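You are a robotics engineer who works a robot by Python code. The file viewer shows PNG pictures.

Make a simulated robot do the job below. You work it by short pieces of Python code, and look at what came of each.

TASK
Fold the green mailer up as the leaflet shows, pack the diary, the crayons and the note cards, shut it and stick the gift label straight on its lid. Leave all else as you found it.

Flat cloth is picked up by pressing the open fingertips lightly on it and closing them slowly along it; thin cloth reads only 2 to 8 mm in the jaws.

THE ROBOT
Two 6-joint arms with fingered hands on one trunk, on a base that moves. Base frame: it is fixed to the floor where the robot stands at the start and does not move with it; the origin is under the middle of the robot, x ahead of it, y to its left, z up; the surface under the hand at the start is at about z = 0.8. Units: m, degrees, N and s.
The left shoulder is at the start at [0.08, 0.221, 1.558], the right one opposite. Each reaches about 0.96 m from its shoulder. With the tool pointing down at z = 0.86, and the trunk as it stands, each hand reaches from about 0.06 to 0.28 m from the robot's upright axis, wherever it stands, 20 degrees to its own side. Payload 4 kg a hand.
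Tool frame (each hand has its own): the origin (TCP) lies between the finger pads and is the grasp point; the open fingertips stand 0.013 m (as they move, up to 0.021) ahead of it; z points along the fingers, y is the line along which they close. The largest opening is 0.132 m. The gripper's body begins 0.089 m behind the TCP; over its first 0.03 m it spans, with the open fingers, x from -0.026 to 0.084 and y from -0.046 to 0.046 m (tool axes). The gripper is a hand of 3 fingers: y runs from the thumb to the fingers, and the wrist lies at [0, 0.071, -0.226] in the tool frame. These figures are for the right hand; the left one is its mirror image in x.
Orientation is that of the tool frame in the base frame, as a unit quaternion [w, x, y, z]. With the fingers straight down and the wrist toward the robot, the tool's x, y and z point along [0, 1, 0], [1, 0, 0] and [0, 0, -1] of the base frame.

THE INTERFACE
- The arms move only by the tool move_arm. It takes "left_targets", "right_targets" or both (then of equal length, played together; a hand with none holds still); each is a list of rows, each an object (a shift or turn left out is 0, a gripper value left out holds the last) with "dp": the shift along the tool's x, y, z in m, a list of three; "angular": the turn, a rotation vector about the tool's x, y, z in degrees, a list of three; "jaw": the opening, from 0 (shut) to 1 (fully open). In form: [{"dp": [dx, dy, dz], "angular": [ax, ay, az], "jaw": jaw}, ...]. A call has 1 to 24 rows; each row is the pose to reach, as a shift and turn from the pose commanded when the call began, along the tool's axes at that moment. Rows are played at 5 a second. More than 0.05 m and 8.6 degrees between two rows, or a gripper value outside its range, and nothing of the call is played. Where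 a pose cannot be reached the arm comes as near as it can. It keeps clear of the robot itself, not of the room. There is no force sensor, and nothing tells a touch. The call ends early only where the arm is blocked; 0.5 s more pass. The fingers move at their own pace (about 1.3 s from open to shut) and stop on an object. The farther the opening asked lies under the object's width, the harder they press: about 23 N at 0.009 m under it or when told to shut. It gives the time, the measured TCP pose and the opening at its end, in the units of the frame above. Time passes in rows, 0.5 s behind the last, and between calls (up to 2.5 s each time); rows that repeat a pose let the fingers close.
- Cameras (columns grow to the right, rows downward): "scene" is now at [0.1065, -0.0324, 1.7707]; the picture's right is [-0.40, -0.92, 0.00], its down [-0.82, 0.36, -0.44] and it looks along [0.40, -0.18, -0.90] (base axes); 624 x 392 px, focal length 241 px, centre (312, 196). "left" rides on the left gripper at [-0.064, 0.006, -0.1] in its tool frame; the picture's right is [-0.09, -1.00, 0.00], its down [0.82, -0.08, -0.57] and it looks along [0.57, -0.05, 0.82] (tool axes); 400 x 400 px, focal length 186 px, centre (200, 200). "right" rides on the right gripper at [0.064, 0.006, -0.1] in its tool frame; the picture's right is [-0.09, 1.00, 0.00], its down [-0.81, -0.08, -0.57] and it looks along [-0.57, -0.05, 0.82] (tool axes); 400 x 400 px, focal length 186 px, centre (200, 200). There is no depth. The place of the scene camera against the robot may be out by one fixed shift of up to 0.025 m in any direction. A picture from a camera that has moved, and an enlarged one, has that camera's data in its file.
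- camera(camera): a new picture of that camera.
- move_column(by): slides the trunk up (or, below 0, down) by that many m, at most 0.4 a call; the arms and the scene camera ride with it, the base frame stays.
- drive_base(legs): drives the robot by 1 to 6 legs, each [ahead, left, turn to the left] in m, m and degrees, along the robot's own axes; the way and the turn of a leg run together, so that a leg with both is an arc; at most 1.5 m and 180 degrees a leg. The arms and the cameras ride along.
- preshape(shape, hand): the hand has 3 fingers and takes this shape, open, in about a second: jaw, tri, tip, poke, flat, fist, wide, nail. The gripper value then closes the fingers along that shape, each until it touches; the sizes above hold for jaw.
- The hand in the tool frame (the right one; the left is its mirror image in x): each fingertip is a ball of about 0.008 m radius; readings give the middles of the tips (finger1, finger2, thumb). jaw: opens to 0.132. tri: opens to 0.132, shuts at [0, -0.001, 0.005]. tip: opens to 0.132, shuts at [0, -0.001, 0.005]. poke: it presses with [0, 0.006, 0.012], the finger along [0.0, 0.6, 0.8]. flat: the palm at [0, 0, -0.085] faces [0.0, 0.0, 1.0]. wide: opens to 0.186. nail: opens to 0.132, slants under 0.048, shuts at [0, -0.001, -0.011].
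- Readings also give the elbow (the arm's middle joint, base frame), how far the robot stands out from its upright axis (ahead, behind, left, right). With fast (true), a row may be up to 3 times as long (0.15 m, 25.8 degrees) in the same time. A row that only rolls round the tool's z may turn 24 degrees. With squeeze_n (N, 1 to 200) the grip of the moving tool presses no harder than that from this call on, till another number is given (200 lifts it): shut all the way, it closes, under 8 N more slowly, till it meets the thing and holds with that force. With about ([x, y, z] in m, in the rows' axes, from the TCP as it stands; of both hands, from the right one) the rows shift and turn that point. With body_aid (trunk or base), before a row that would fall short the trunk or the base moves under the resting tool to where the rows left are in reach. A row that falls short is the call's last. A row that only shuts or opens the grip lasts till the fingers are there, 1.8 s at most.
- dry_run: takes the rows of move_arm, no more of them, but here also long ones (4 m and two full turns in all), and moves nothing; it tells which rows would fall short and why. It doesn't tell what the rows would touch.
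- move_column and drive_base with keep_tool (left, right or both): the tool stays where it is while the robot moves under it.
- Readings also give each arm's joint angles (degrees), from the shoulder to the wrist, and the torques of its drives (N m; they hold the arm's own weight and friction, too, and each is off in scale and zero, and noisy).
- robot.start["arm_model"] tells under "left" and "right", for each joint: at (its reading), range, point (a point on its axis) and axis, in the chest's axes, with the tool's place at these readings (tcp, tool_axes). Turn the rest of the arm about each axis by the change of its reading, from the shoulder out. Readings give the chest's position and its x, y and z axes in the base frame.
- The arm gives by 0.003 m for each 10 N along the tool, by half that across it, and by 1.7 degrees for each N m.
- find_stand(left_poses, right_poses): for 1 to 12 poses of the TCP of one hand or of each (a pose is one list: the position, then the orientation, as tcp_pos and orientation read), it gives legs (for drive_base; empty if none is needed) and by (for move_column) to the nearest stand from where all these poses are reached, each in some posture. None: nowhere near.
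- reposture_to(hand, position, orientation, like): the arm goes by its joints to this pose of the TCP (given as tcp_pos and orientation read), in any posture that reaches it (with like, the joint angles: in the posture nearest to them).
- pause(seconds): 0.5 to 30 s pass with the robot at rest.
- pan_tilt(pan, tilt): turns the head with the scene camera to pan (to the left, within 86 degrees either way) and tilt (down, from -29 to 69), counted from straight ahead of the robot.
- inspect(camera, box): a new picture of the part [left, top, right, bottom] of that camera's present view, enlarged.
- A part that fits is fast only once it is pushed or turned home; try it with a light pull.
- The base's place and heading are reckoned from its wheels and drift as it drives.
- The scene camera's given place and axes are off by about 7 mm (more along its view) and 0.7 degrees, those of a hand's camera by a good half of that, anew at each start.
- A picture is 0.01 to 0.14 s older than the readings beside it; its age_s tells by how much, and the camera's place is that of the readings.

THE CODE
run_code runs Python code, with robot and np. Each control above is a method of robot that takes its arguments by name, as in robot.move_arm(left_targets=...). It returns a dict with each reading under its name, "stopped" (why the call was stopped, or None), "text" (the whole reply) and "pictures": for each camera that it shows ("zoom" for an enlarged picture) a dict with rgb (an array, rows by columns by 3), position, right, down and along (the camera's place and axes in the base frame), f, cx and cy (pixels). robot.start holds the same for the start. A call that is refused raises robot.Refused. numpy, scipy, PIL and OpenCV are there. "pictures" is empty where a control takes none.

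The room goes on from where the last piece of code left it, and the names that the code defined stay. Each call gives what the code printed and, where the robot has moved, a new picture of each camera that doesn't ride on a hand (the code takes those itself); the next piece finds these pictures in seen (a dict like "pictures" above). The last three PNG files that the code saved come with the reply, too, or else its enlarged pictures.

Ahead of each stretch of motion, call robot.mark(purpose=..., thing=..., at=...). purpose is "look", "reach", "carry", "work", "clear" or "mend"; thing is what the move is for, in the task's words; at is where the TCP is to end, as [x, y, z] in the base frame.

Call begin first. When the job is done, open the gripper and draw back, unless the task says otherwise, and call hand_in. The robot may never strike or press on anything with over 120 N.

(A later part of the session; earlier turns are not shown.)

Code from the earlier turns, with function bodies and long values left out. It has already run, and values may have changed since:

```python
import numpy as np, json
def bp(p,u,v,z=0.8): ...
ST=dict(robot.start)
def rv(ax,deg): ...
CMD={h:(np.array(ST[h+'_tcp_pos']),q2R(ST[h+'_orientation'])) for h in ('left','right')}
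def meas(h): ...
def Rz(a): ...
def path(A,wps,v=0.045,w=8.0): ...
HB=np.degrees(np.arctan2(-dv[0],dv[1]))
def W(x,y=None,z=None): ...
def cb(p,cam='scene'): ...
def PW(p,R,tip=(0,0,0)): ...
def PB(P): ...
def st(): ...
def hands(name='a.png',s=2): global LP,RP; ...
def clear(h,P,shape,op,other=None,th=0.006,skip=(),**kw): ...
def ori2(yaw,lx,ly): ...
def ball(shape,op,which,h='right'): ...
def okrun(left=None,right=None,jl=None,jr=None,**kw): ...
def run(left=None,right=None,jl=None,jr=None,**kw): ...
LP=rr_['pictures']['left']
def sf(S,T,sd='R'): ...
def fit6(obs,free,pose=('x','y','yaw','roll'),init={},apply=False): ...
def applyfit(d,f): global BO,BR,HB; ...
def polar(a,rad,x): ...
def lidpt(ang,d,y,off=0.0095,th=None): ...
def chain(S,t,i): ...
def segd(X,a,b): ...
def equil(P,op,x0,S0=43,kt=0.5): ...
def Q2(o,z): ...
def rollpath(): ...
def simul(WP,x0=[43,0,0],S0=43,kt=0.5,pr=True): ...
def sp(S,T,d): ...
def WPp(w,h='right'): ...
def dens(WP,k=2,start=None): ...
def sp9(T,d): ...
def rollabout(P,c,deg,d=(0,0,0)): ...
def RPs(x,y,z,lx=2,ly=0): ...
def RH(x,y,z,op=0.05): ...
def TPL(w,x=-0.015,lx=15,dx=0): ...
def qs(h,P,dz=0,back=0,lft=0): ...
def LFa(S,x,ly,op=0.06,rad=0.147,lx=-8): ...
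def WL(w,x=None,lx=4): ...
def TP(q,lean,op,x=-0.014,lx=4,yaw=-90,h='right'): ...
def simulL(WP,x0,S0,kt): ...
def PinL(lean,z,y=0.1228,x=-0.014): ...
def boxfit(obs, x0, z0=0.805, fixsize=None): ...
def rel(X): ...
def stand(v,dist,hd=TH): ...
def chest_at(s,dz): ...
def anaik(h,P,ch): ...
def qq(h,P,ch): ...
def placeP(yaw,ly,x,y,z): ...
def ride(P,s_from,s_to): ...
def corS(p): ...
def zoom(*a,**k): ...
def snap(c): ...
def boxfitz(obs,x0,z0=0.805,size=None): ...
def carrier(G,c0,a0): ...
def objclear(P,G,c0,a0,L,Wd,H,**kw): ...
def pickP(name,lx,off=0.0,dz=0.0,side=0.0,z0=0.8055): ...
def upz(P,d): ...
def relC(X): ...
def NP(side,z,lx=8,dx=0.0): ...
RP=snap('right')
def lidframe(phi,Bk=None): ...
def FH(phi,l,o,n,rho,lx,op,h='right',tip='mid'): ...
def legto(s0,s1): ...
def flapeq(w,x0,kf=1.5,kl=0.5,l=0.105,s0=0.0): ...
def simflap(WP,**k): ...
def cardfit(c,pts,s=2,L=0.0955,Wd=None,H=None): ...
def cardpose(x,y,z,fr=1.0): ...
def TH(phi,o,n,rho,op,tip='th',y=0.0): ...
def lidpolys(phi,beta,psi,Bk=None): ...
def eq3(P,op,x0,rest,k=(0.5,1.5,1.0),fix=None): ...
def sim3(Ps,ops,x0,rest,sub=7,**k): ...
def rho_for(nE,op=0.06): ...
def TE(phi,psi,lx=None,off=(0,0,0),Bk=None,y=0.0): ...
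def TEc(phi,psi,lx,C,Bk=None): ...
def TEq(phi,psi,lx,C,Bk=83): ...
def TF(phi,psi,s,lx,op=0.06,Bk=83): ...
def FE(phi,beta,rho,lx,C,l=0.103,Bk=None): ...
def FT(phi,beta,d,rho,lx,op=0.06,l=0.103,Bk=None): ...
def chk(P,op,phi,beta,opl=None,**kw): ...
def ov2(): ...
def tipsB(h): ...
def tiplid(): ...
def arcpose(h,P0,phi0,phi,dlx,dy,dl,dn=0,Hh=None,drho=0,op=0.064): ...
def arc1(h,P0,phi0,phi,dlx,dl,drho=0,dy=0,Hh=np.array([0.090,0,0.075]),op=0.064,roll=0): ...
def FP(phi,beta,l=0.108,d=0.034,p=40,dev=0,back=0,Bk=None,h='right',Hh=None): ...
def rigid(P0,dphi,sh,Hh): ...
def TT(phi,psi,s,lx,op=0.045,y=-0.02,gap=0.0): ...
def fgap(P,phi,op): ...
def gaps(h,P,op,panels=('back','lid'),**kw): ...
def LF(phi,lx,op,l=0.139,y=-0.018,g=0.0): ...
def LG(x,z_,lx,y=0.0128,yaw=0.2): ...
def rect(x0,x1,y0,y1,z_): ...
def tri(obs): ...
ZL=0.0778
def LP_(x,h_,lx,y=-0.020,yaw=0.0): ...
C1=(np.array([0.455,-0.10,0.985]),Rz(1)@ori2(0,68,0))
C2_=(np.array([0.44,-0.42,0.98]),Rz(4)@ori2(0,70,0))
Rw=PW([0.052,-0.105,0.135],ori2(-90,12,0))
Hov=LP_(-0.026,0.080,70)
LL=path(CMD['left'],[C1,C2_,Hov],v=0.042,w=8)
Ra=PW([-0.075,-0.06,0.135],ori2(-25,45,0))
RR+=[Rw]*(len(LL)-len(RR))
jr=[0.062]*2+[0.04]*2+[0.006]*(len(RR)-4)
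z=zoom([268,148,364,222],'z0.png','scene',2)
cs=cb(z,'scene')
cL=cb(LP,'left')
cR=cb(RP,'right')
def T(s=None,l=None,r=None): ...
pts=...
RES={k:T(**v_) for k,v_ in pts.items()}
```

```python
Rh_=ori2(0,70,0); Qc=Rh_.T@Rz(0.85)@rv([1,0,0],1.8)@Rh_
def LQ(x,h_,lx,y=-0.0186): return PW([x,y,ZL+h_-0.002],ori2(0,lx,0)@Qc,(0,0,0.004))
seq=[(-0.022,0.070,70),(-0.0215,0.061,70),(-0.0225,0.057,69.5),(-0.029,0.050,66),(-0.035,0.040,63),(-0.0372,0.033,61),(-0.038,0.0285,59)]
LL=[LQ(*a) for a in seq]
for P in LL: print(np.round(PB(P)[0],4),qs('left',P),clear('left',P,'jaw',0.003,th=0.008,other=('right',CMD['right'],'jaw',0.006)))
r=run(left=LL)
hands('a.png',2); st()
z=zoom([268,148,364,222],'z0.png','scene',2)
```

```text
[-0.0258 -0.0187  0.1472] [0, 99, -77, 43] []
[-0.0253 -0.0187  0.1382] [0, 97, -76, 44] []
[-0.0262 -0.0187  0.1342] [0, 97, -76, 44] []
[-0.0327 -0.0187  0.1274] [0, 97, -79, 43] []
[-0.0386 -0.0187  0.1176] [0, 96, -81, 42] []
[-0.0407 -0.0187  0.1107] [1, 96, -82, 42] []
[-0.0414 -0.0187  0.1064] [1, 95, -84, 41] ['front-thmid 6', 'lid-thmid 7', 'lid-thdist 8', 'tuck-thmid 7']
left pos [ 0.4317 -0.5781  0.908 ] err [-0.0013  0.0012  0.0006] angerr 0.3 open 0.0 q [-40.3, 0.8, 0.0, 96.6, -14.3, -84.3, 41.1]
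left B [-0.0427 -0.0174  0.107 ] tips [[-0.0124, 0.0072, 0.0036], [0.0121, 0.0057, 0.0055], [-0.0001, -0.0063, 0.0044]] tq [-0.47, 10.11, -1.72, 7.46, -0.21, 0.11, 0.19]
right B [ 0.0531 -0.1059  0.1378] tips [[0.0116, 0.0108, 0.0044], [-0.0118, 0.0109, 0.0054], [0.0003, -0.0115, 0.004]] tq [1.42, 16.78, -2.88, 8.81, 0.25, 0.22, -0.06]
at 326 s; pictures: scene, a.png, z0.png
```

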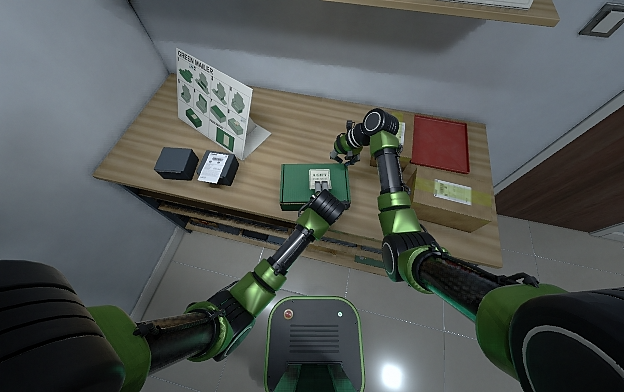

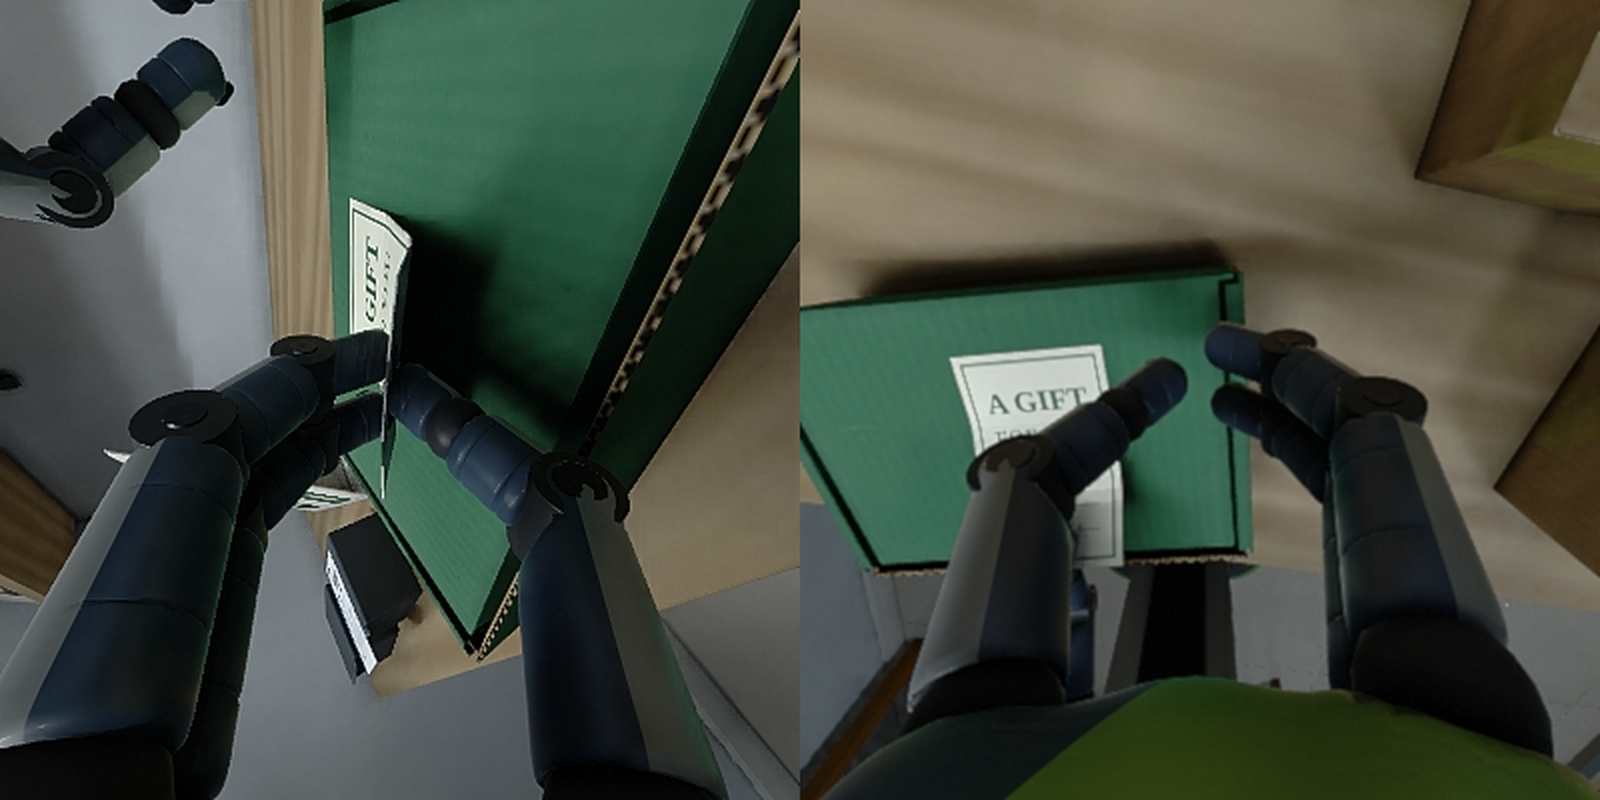

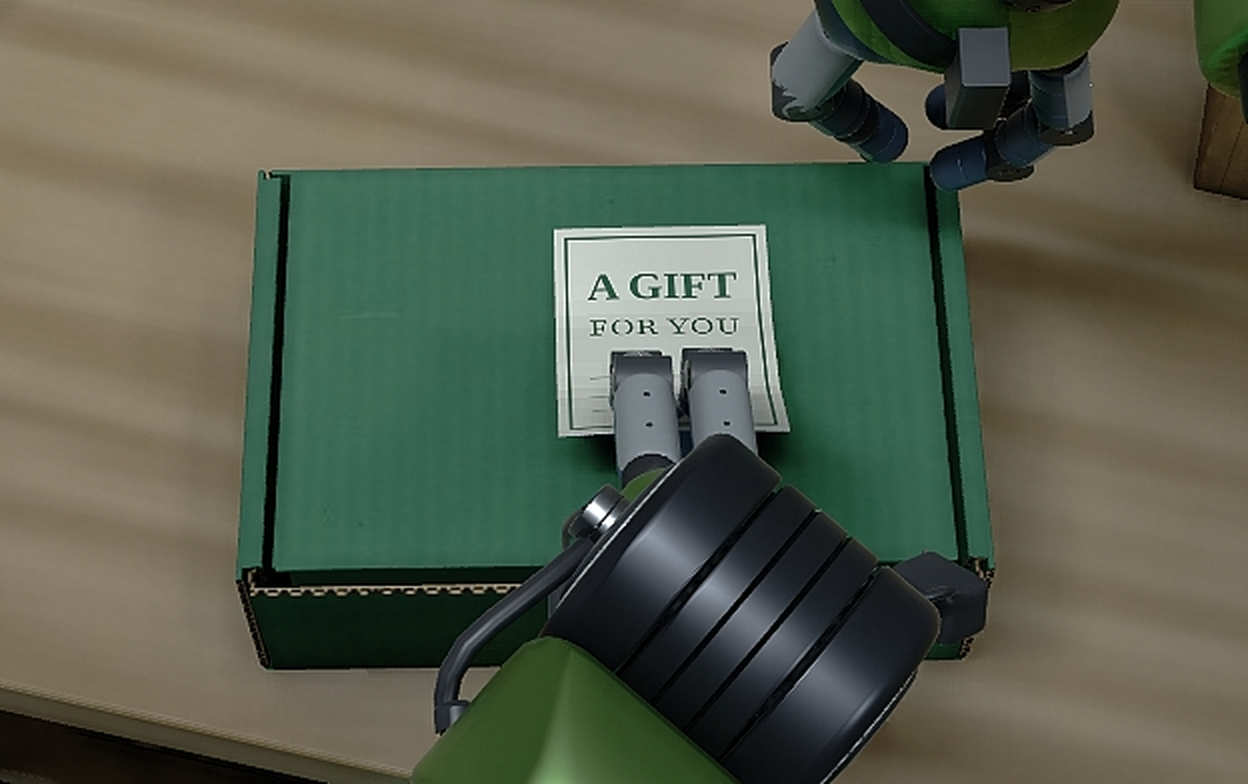

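```python
cs=cb(z,'scene'); cL=cb(LP,'left'); cR=cb(RP,'right')
for k,v_ in {'far L':dict(s=(554,229),r=(150,357)),'far R':dict(s=(766,225),r=(300,345)),'far R3':dict(s=(766,225),r=(300,345),l=(350,197)),'near R':dict(s=(790,431),r=(324,566))}.items(): print(k,*T(**v_))
fl,fr_=[bp(cs,u_/2,v_/2,0.0785) for u_,v_ in [(554,229),(766,225)]]; bl,br_=[bp(cs,u_/2,v_/2,0.0785) for u_,v_ in [(290,173),(923,163)]]
print(np.round([fl,fr_,bl,br_],4)); a=lambda p,q: np.degrees(np.arctan2(q[0]-p[0],p[1]-q[1]))
print('yaw label',a(fl,fr_),'lid',a(bl,br_),'centre y',(fl+fr_)[1]/2-(bl+br_)[1]/2,'far margin',(bl+br_)[0]/2-(fl+fr_)[0]/2)
print('right cam',np.round([bp(cR,u_/2,v_/2,0.0785) for u_,v_ in [(150,357),(300,345),(417,281)]],4))
```

```text
far L [0.0559 0.0198 0.0792] [0.5, 0.5]
far R [ 0.0559 -0.0564  0.0804] [0.0, 0.0]
far R3 [ 0.0559 -0.0561  0.0793] [0.7, 0.6, 0.2]
near R [-0.0492 -0.0576  0.1155] [0.4, 0.4]
[[ 0.0567  0.0202  0.0785]
 [ 0.0572 -0.0565  0.0785]
 [ 0.0828  0.1166  0.0785]
 [ 0.0835 -0.1153  0.0785]]
yaw label 0.39116848950250244 lid 0.18740986750514108 centre y -0.01883391747430116 far margin 0.026204869996074687
right cam [[ 0.0555  0.0198  0.0785]
 [ 0.0555 -0.0558  0.0785]
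 [ 0.0806 -0.1145  0.0785]]
at 326 s; pictures: none, as the robot has not moved
```

```python
def RW(x,dz,lx=10,y=-0.0185,op=0.006,tip='f2'):
    t=ball('jaw',op,tip) if tip else np.array([0,0,0.005])
    return PW([x,y,0.0785+0.008+dz],ori2(-90,lx,0),t)
Pp=RW(0.045,-0.003)
RR=path(CMD['right'],[RW(0.046,0.022,y=-0.028),RW(0.045,0.006),Pp],v=0.035)
for P in RR: print(np.round(PB(P)[0],4),qs('right',P),clear('right',P,'jaw',0.006,th=0.0,other=('left',CMD['left'],'jaw',0.003)))
robot.mark(purpose='work',thing='gift label',at=[float(t) for t in Pp[0]])
r=run(right=RR); st()
L0=CMD['left']
def along(P,d_): return (P[0]+P[1]@np.array([0,0,d_]),P[1])
Lo=upz(L0,0.002); Lw=[Lo,upz(along(L0,-0.012),0.002),upz(along(L0,-0.028),0.002),along(L0,-0.05)]
robot.mark(purpose='clear',thing='gift label',at=[float(t) for t in Lw[-1][0]])
r=run(left=Lw,jl=0.014/0.132)
hands('a.png',2); st()
z=zoom([268,148,364,222],'z0.png','scene',2)
```

```text
[ 0.0536 -0.0757  0.1285] [21, 80, -86, 96] []
[ 0.0553 -0.0463  0.122 ] [23, 77, -83, 97] []
[ 0.0569 -0.017   0.1155] [25, 73, -80, 99] []
[ 0.0559 -0.0075  0.0995] [25, 70, -77, 98] []
[ 0.0559 -0.0075  0.0905] [25, 69, -76, 97] ['lid-f2tip -0', 'HAND block-f2prox 39']
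right pos [ 0.5298 -0.5597  0.8937] err [0.0007 0.0001 0.0022] angerr 0.3 open 0.0061 q [-15.5, 24.1, 0.0, 70.7, 36.9, -77.0, 98.0]
left B [-0.0432 -0.0165  0.1065] tips [[-0.0124, 0.0072, 0.0036], [0.012, 0.0057, 0.0051], [-0.0001, -0.0063, 0.0044]] tq [-1.21, 10.04, -1.88, 9.1, -0.18, 0.23, 0.09]
right B [ 0.0567 -0.0075  0.0927] tips [[0.0116, 0.0108, 0.0044], [-0.0118, 0.0109, 0.0054], [0.0003, -0.0115, 0.004]] tq [1.19, 16.53, -2.99, 7.89, 0.32, 0.22, -0.03]
left pos [ 0.3875 -0.5816  0.9344] err [-0.003   0.0027  0.0013] angerr 0.2 open 0.0185 q [-44.9, -3.7, 0.0, 105.8, -15.2, -90.0, 44.3]
left B [-0.087  -0.017   0.1334] tips [[-0.0119, 0.0155, 0.0051], [0.0117, 0.0154, 0.0066], [0.0006, -0.0183, 0.0027]] tq [-0.91, 6.69, -1.63, 9.49, -0.29, 0.17, 0.17]
right B [ 0.0565 -0.0071  0.0925] tips [[0.0116, 0.0108, 0.0044], [-0.0121, 0.0095, 0.0044], [0.0003, -0.0115, 0.004]] tq [1.41, 16.42, -2.14, 7.46, -0.22, 0.0, -0.05]
at 329 s; pictures: scene, a.png, z0.png
```

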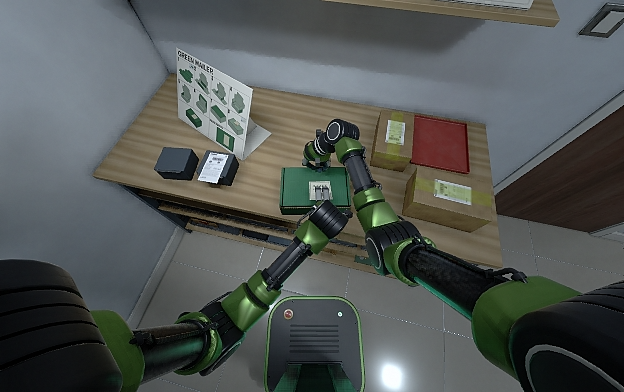

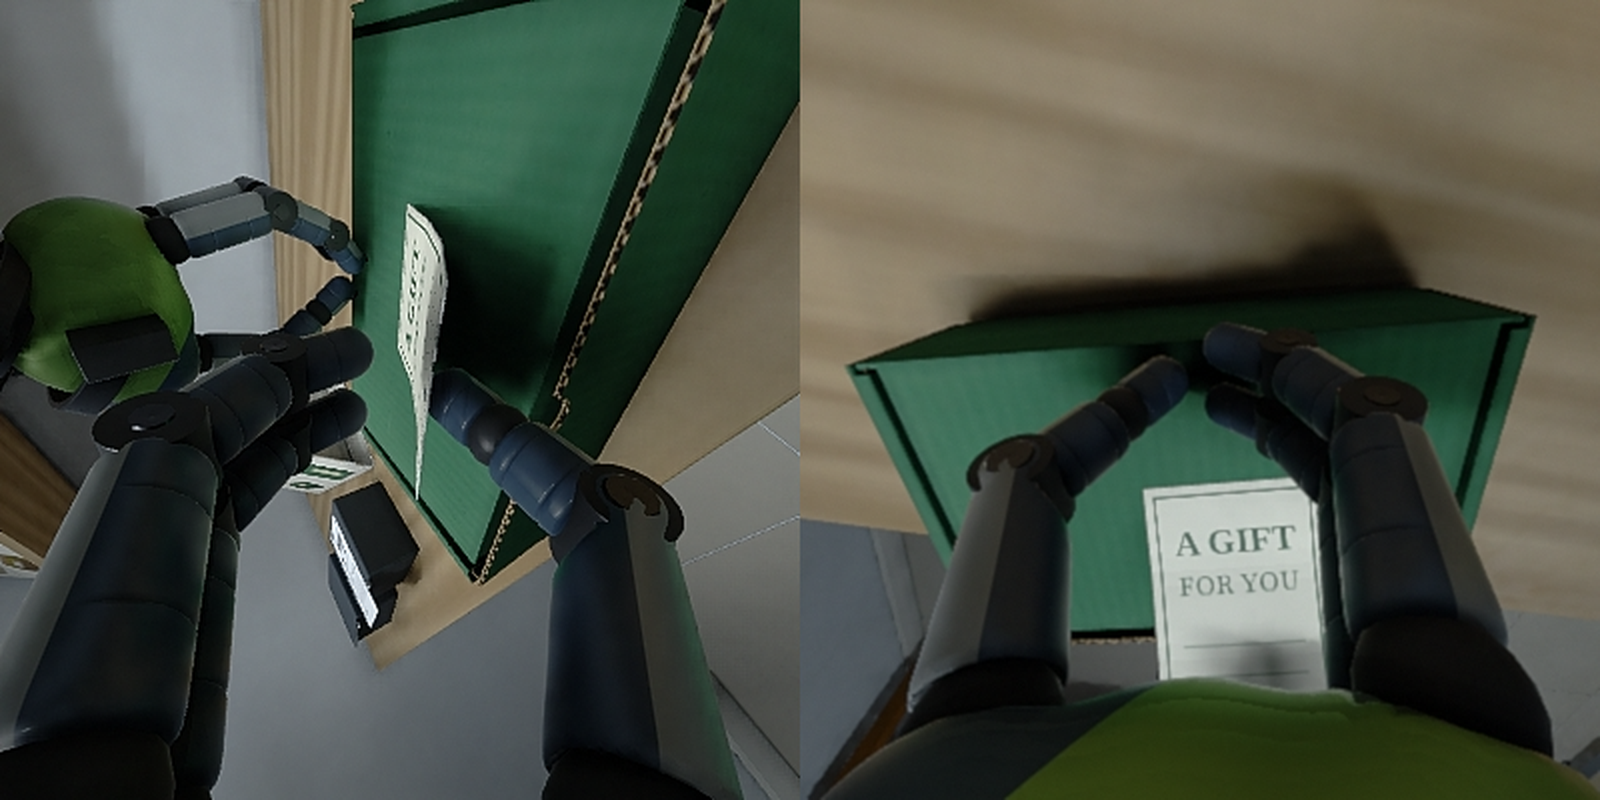

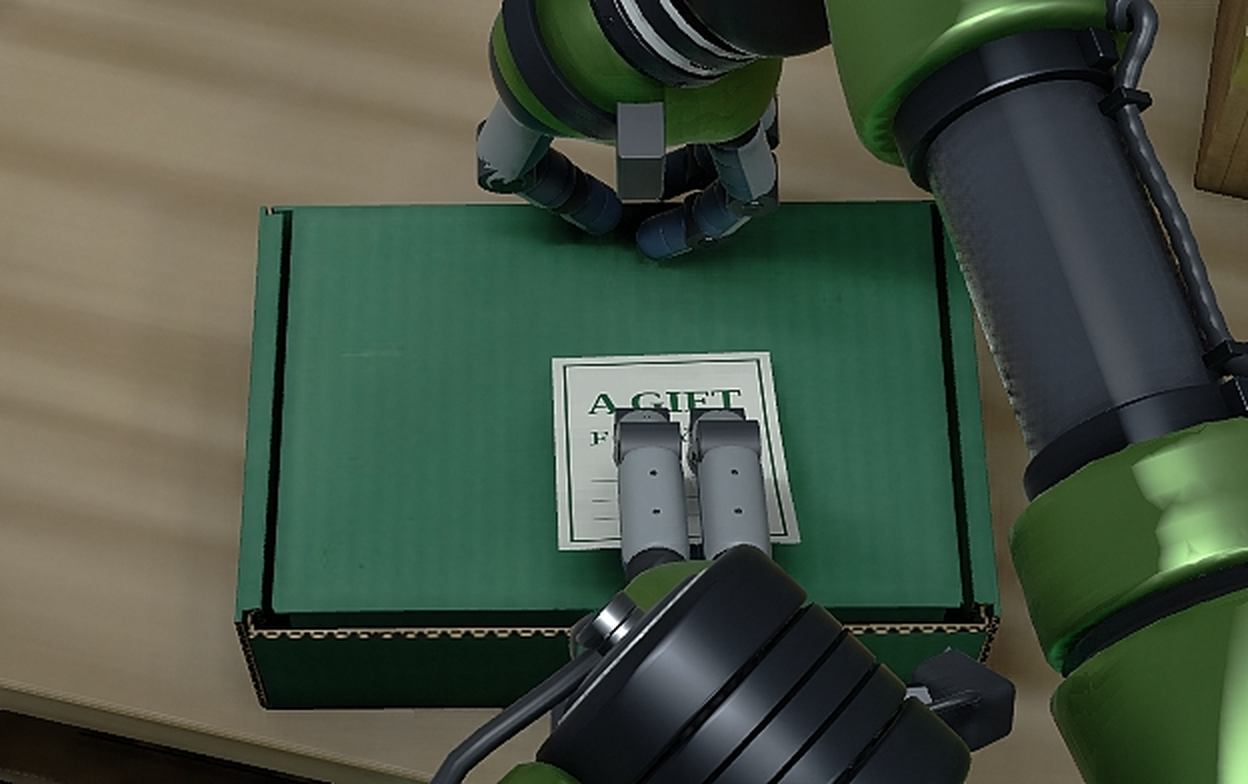

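```python
zh=zoom([150,90,310,260],'b.png','left',2)
cs=cb(z,'scene'); cL=cb(LP,'left'); cR=cb(RP,'right')
Pm=PB(meas('left'))
for k,v_ in {'far L':dict(s=(552,358),r=(343,490)),'far R':dict(s=(769,352),l=(408,204)),'near R':dict(s=(801,543),l=(447,265)),'near L':dict(s=(559,550),l=(417,500))}.items():
    X,e=T(**v_); print(k,X,e,'tool',np.round(Pm[1].T@(X-Pm[0]),4))
print('lid',np.round([bp(cs,u_/2,v_/2,zz) for u_,v_,zz in [(293,208,0.0785),(932,202,0.0785),(274,612,0.0765),(960,607,0.0765)]],4))
```

```text
far L [0.002  0.0222 0.0791] [0.4, 0.4] tool [ 0.0363 -0.0019  0.1053]
far R [ 0.0038 -0.0541  0.0775] [0.8, 0.8] tool [-0.04   -0.0004  0.1055]
near R [-0.0967 -0.0577  0.1288] [1.0, 1.0] tool [-0.0407 -0.0079 -0.0071]
near L [-0.1     0.0197  0.1307] [0.2, 0.2] tool [ 0.0367 -0.0099 -0.0088]
lid [[ 0.0672  0.1154  0.0785]
 [ 0.0662 -0.1169  0.0785]
 [-0.0943  0.1156  0.0765]
 [-0.0958 -0.1141  0.0765]]
at 329 s; pictures: b.png
```

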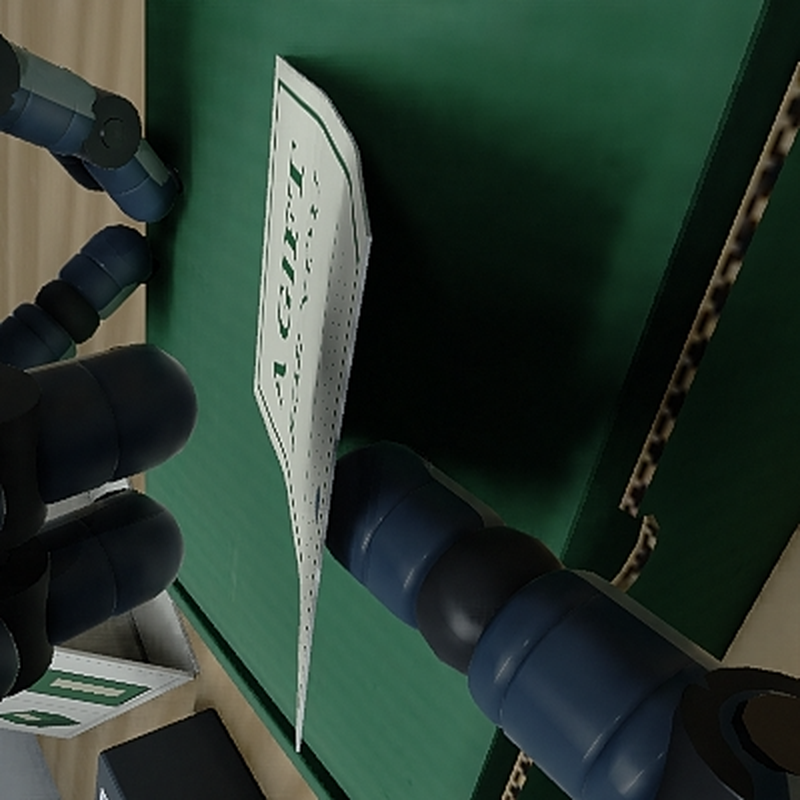

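```python
BO=W([-0.0169,0,0]); HB-=0.33; BR=Rz(HB)
L0=CMD['left']; print(np.round(PB(L0)[0],4))
Rup=RW(0.035,0.040,lx=6,y=-0.03)
Qc=Rh_.T@Rz(0.0)@rv([1,0,0],1.8)@Rh_
LL=[LQ(-0.062,0.066,64),LQ(-0.054,0.076,69),LQ(-0.038,0.076,70),LQ(-0.023,0.072,70)]
RR=[upz(CMD['right'],0.02),Rup]
for P in LL: print(np.round(PB(P)[0],4),qs('left',P),clear('left',P,'jaw',0.003,th=0.008,other=('right',Rup,'jaw',0.006)))
robot.mark(purpose='mend',thing='gift label',at=[float(t) for t in LL[-1][0]])
r=run(left=[L0],jl=0.0,squeeze_n=12)
r=run(left=LL,right=RR)
hands('a.png',2); st()
z=zoom([268,150,364,224],'z0.png','scene',2)
```

```text
[-0.0673 -0.0203  0.1321]
[-0.0656 -0.0186  0.1436] [-5, 106, -85, 44] []
[-0.0577 -0.0186  0.1532] [-5, 106, -81, 46] []
[-0.0418 -0.0186  0.1532] [-4, 104, -79, 45] []
[-0.0268 -0.0186  0.1492] [-2, 101, -78, 44] ['HAND f2prox-block 33']
left pos [ 0.3875 -0.5815  0.9344] err [-0.003   0.0028  0.0013] angerr 0.2 open 0.007 q [-44.9, -3.7, 0.0, 105.8, -15.2, -90.0, 44.3]
left pos [ 0.4296 -0.5762  0.9509] err [-0.0011  0.0031  0.0007] angerr 0.3 open 0.0041 q [-42.8, -3.5, 0.0, 102.9, -21.8, -78.3, 43.2]
right pos [ 0.5033 -0.5741  0.9375] err [-0.0003 -0.0003  0.0038] angerr 0.2 open 0.0058 q [-14.6, 22.1, 0.0, 81.4, 37.2, -87.1, 105.4]
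left B [-0.0276 -0.0154  0.1499] tips [[-0.0124, 0.002, 0.0041], [0.0116, 0.0015, 0.0036], [-0.0009, -0.0115, 0.0015]] tq [-0.65, 7.43, -1.68, 10.02, -0.39, 0.26, 0.17]
right B [ 0.046  -0.0193  0.1365] tips [[0.0116, 0.0108, 0.0044], [-0.0117, 0.0111, 0.0049], [0.0003, -0.0115, 0.004]] tq [0.79, 17.58, -2.65, 9.34, 0.14, 0.22, 0.01]
at 332 s; pictures: scene, a.png, z0.png
```

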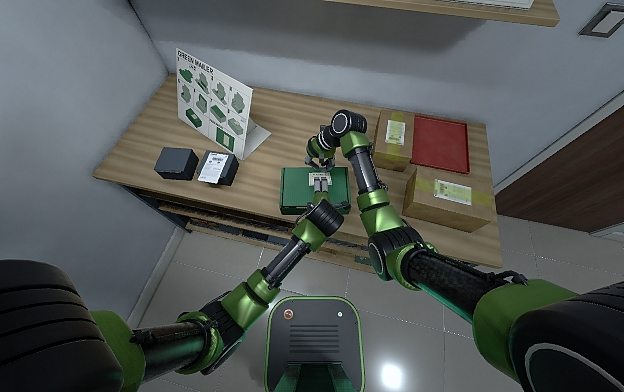

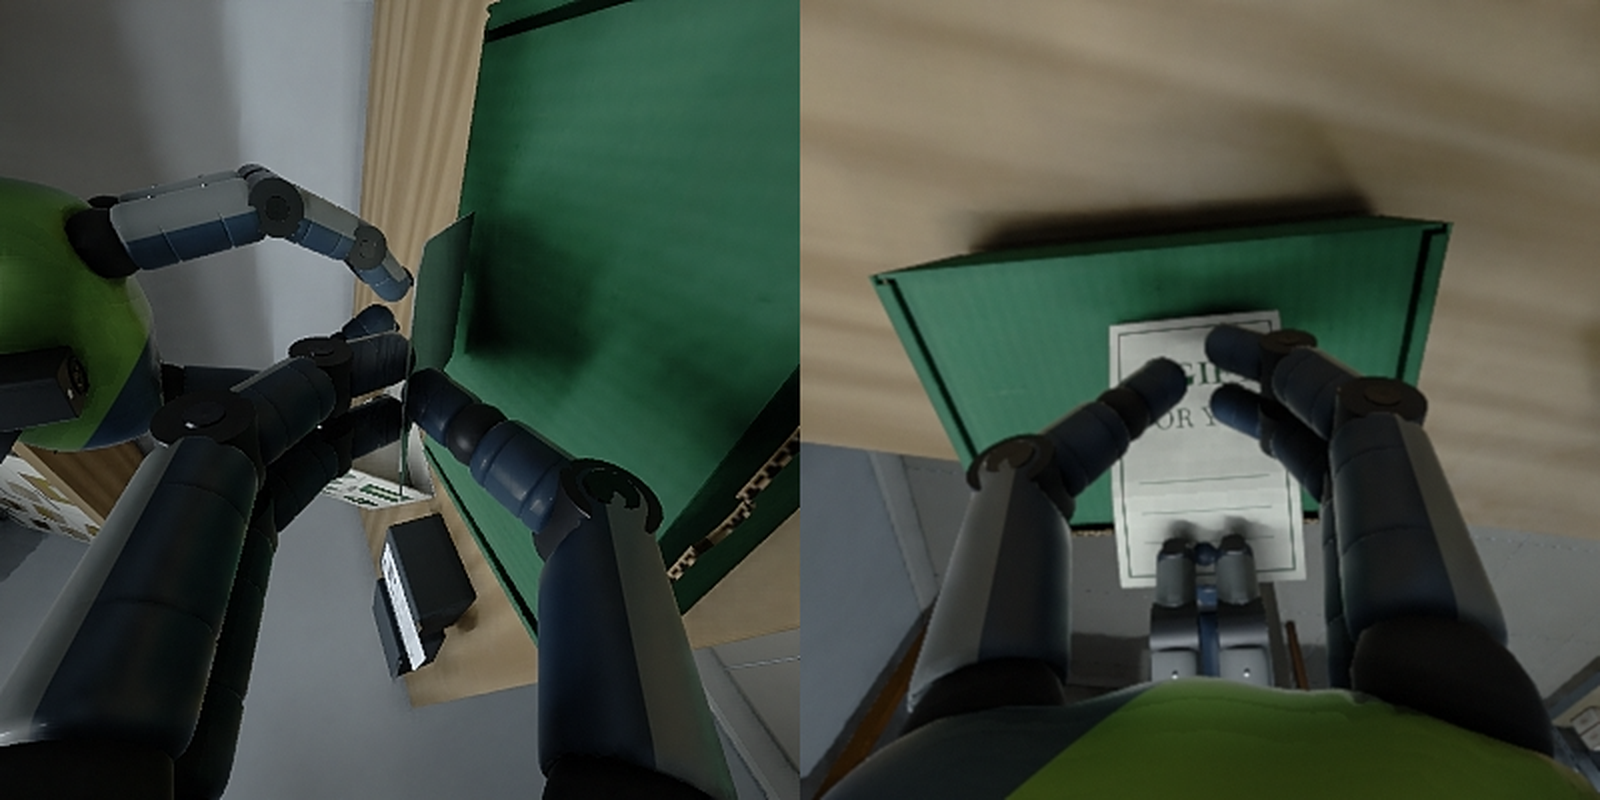

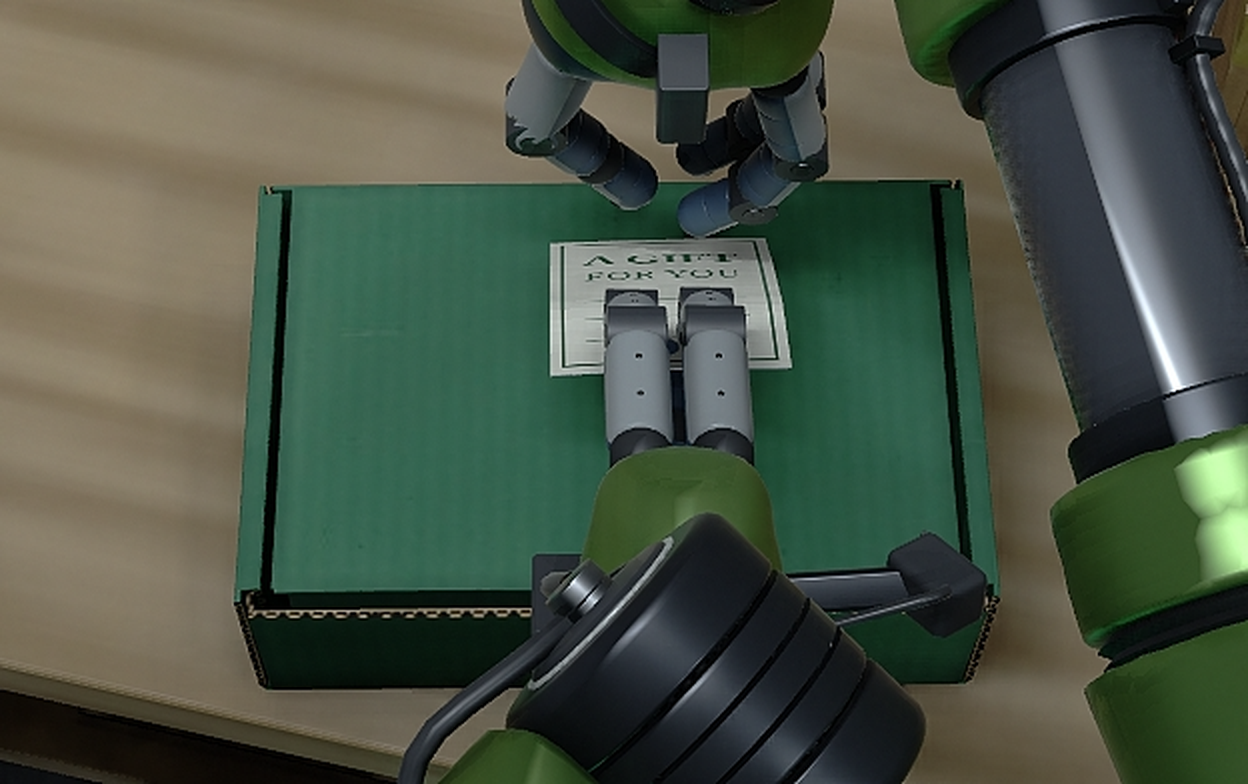

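```python
cs=cb(z,'scene'); cL=cb(LP,'left'); cR=cb(RP,'right')
Pm=PB(meas('left')); Q_={}
for k,v_ in {'far L':dict(s=(549,243),r=(310,325)),'far R':dict(s=(766,238),r=(477,310)),'near R':dict(s=(791,368),r=(505,579)),'near L':dict(s=(551,376),r=(321,587))}.items():
    X,e=T(**v_); Q_[k]=X; print(k,X,e,'tool',np.round(Pm[1].T@(X-Pm[0]),4))
Ld=np.array([bp(cs,u_/2,v_/2,zz) for u_,v_,zz in [(292,188,0.0785),(930,182,0.0785),(272,591,0.0765),(959,585,0.0765)]]); print(np.round(Ld,4),Ld.mean(0))
print('yaw far',a(Q_['far L'],Q_['far R']),'near',a(Q_['near L'],Q_['near R']),'lid',a(Ld[0],Ld[1]),a(Ld[2],Ld[3]))
```

```text
far L [0.0533 0.0226 0.0862] [0.1, 0.1] tool [ 0.0365 -0.0333  0.098 ]
far R [ 0.054  -0.0534  0.087 ] [1.1, 1.1] tool [-0.0394 -0.0301  0.0979]
near R [-0.0378 -0.0539  0.1526] [0.7, 0.7] tool [-0.0384  0.0002 -0.0107]
near L [-0.0389  0.0218  0.1513] [0.6, 0.6] tool [ 0.0372 -0.0036 -0.0109]
[[ 0.083   0.1161  0.0785]
 [ 0.0834 -0.1158  0.0785]
 [-0.078   0.1157  0.0765]
 [-0.0778 -0.1143  0.0765]] [0.0027 0.0004 0.0775]
yaw far 0.5277093627971797 near 0.832508878015343 lid 0.08853561264989421 0.03473741180300773
at 332 s; pictures: none, as the robot has not moved
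```

```python
Qc=Rh_.T@Rz(-0.45)@rv([1,0,0],2.4)@Rh_
seq=[(-0.0200,0.067,70),(-0.0200,0.062,69.5),(-0.0255,0.054,66),(-0.031,0.044,63),(-0.033,0.037,61),(-0.0335,0.0315,59)]
LL=[LQ(*a_,y=-0.0218) for a_ in seq]
robot.mark(purpose='carry',thing='gift label',at=[float(t) for t in LL[-1][0]])
r=run(left=LL)
hands('a.png',2); st()
z=zoom([268,150,364,224],'z0.png','scene',2)
```

```text
left pos [ 0.4195 -0.5809  0.9115] err [-0.0013  0.0024  0.0011] angerr 0.2 open 0.0036 q [-41.3, -0.9, 0.0, 99.1, -14.1, -85.0, 40.0]
left B [-0.038  -0.0193  0.1105] tips [[-0.0124, 0.002, 0.0041], [0.0116, 0.0015, 0.0036], [0.0001, -0.0115, 0.0018]] tq [-0.49, 9.0, -1.77, 9.04, -0.21, 0.28, 0.15]
right B [ 0.0463 -0.0193  0.1363] tips [[0.0116, 0.0108, 0.0044], [-0.0117, 0.0111, 0.0049], [0.0003, -0.0115, 0.004]] tq [1.33, 17.58, -2.77, 9.19, 0.21, 0.23, 0.02]
at 334 s; pictures: scene, a.png, z0.png
```

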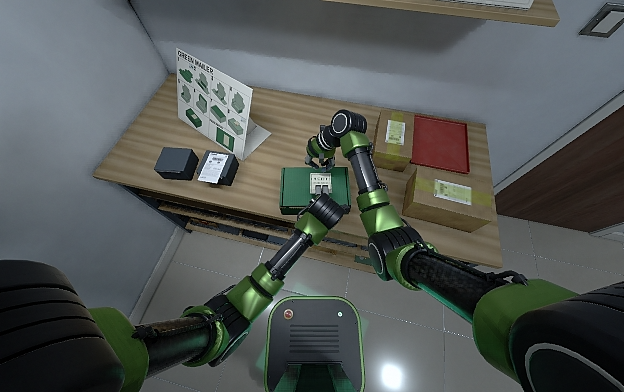

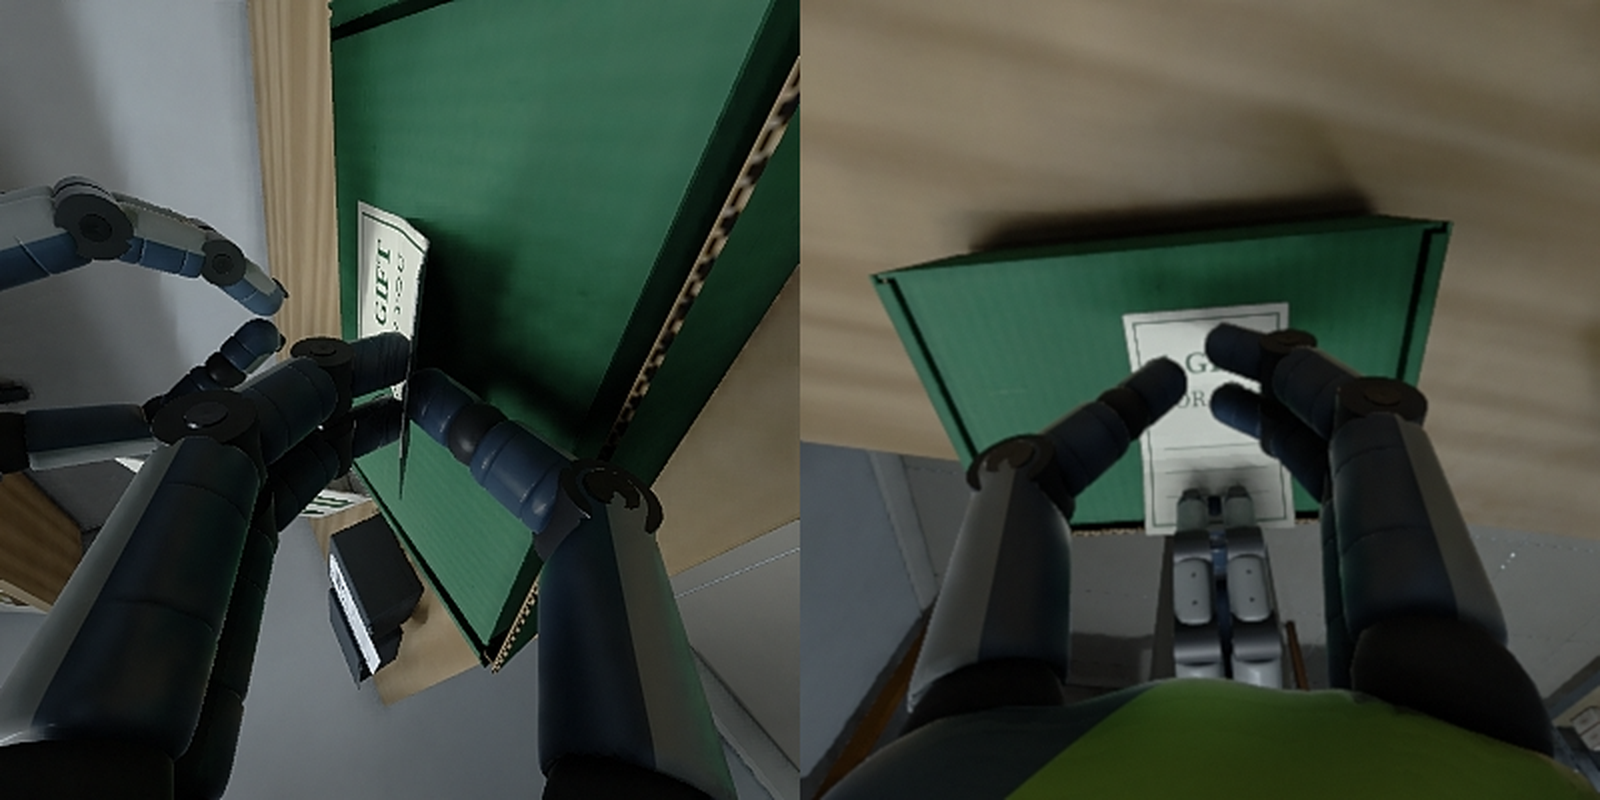

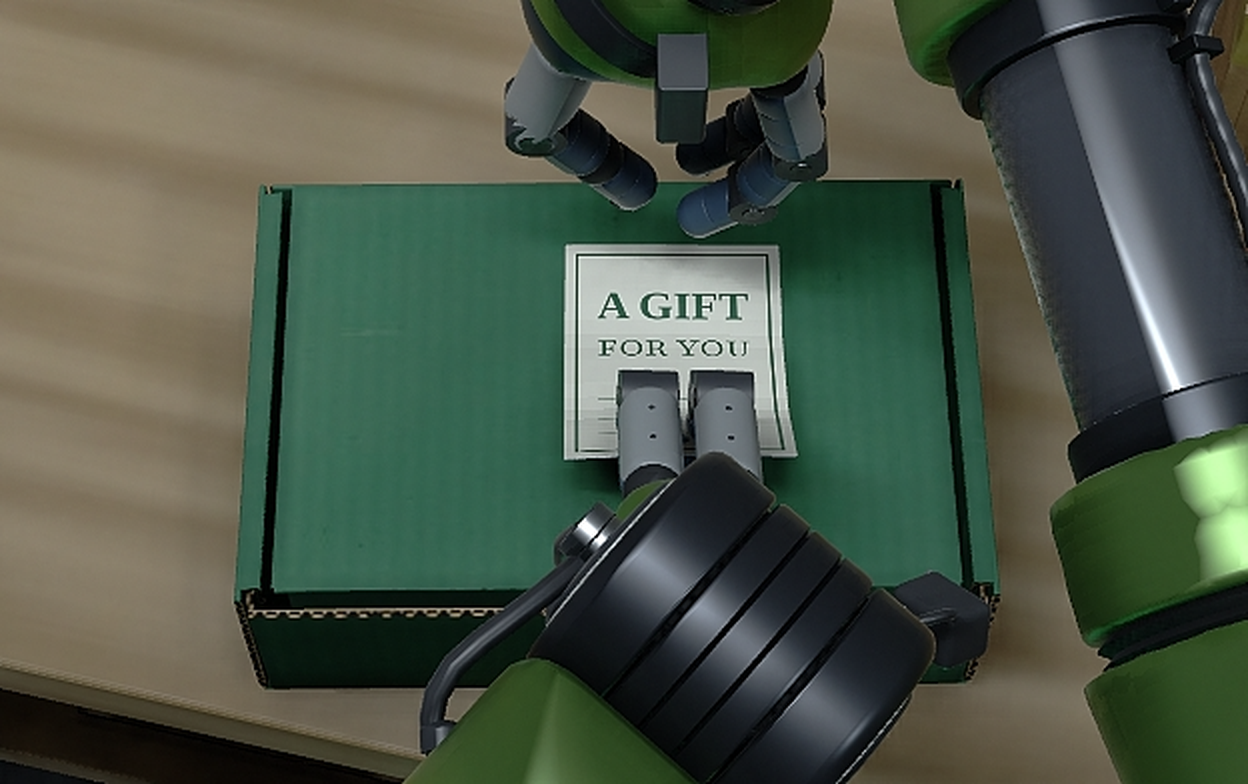

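```python
def RW2(x,dz,lx=2,y=-0.021,op=0.006): return PW([x,y,0.0785+0.008+dz],ori2(-90,lx,0),(0,0,0.0047))
Pp=RW2(0.035,-0.008)
RR=[RW2(0.036,0.02,4),RW2(0.035,0.004),RW2(0.035,-0.003),Pp]
print(qs('right',Pp),clear('right',Pp,'jaw',0.006,th=-1,other=('left',CMD['left'],'jaw',0.003)))
tq0=np.array(ST['right_joint torques'])
robot.mark(purpose='work',thing='gift label',at=[float(t) for t in Pp[0]])
r=run(right=RR); st()
hands('a.png',2)
z=zoom([268,150,364,224],'z0.png','scene',2)
```

```text
[23, 71, -83, 102] ['HAND block-f2prox 24']
right pos [ 0.4917 -0.5777  0.8908] err [-0.0006 -0.001   0.0066] angerr 0.2 open 0.0068 q [-14.0, 22.4, 0.0, 73.2, 38.6, -84.2, 102.8]
left B [-0.0378 -0.0193  0.1107] tips [[-0.0124, 0.002, 0.0041], [0.0116, 0.0015, 0.0036], [0.0001, -0.0115, 0.0018]] tq [-1.01, 8.73, -0.99, 9.37, -0.12, 0.13, 0.14]
right B [ 0.0342 -0.0219  0.0898] tips [[0.0116, 0.0108, 0.0044], [-0.0117, 0.0111, 0.0049], [0.0007, -0.0111, 0.0043]] tq [1.19, 13.84, -3.01, 5.37, -0.47, 0.39, -0.14]
at 335 s; pictures: scene, a.png, z0.png
```

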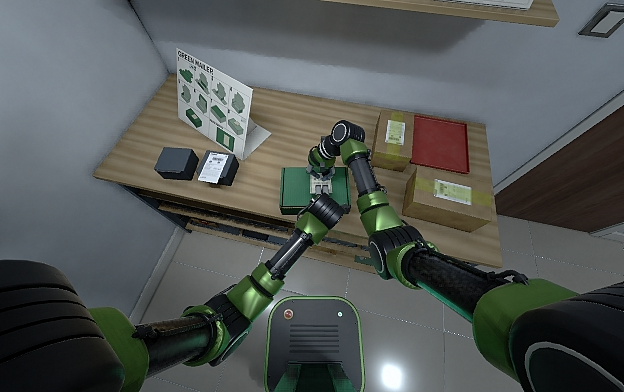

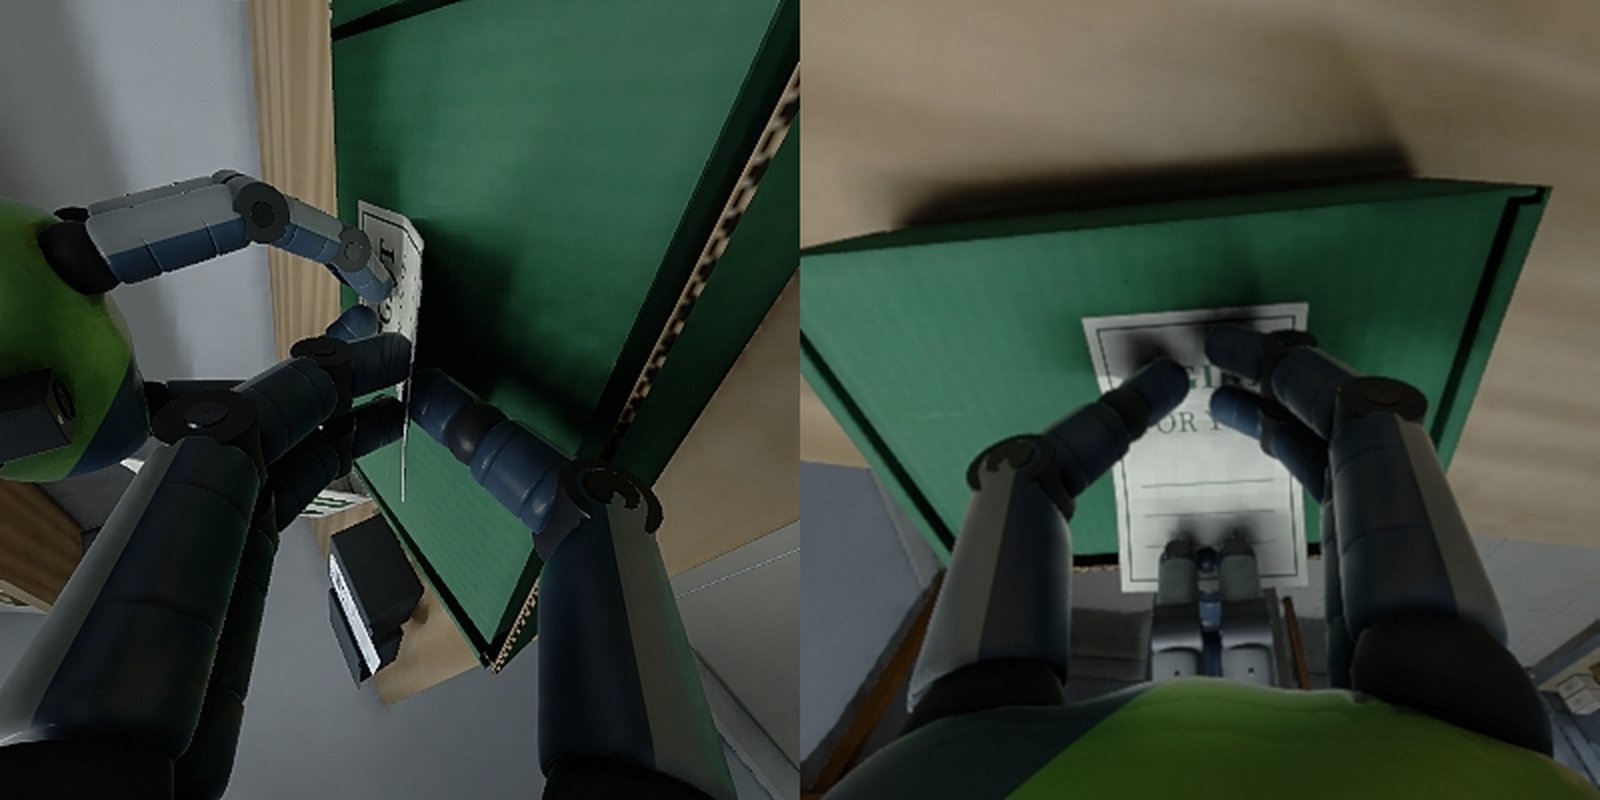

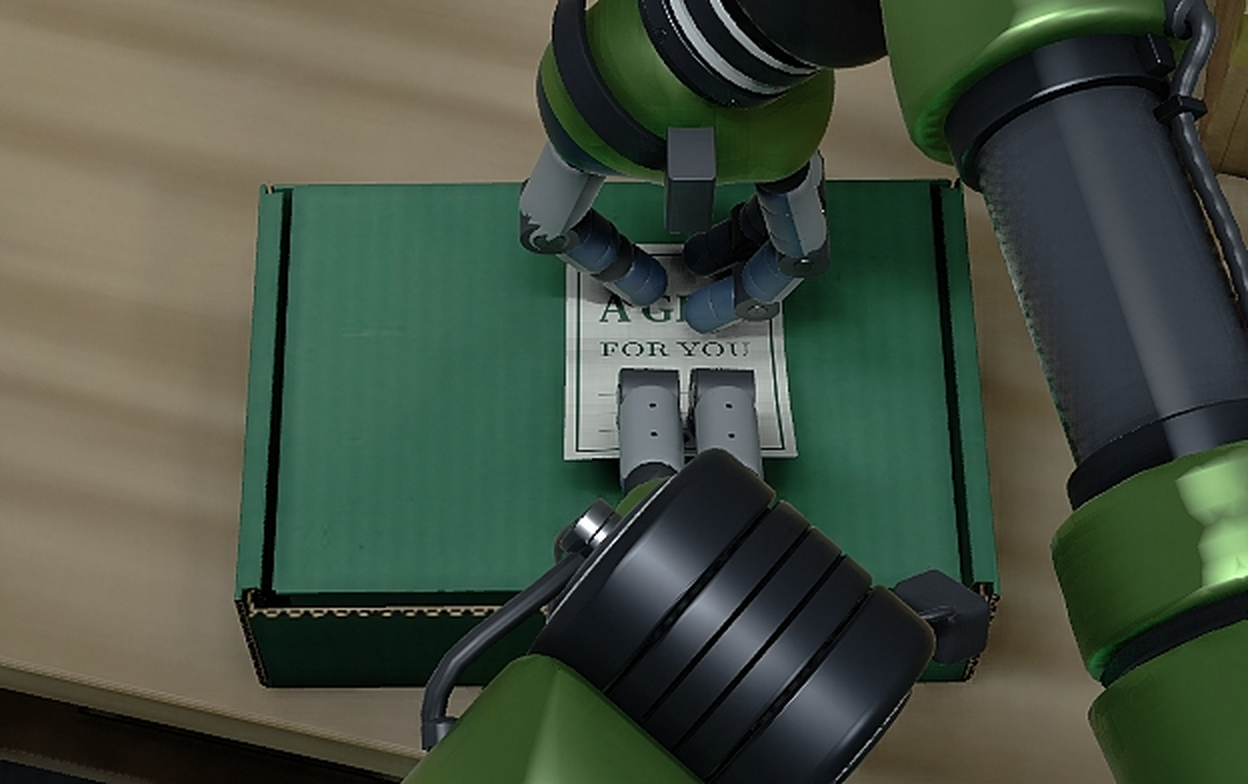

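```python
Pp2=RW2(0.035,-0.0125)
r=run(right=[Pp2]); print(ST['right_joint torques'])
L0=CMD['left']; yl=L0[1][:,1]
def sh(P,v_): return (P[0]+BR@np.array(v_),P[1])
Lo=(L0[0]+yl*0.003,L0[1])
robot.mark(purpose='clear',thing='gift label',at=[float(t) for t in sh(Lo,[-0.05,0,0.01])[0]])
r=run(left=[Lo,sh(Lo,[-0.001,0,0]),sh(Lo,[-0.005,0,0]),sh(Lo,[-0.009,0,0])],jl=0.016/0.132); st()
hands('a.png',2)
z=zoom([268,150,364,224],'z0.png','scene',2)
```

```text
right pos [ 0.4922 -0.5774  0.891 ] err [-0.0001 -0.0007  0.0113] angerr 0.3 open 0.0078 q [-14.1, 22.7, 0.0, 72.6, 38.6, -83.9, 102.5]
[0.67, 9.32, -2.34, 1.93, -1.11, 0.97, -0.42]
left pos [ 0.4149 -0.5823  0.9146] err [0.0015 0.0017 0.0017] angerr 0.5 open 0.0237 q [-41.5, -1.3, 0.0, 99.6, -14.3, -84.9, 40.3]
left B [-0.0427 -0.0203  0.1136] tips [[-0.0119, 0.0148, 0.0045], [0.0124, 0.016, 0.0048], [0.0003, -0.0248, 0.0051]] tq [-2.46, 6.0, -1.69, 9.82, 0.26, -0.66, 0.1]
right B [ 0.0348 -0.0223  0.0914] tips [[0.0116, 0.0108, 0.0044], [-0.0117, 0.0111, 0.0049], [0.0008, -0.0111, 0.0038]] tq [1.12, 9.1, -2.69, 1.51, -1.17, 1.37, -0.59]
at 338 s; pictures: scene, a.png, z0.png
```

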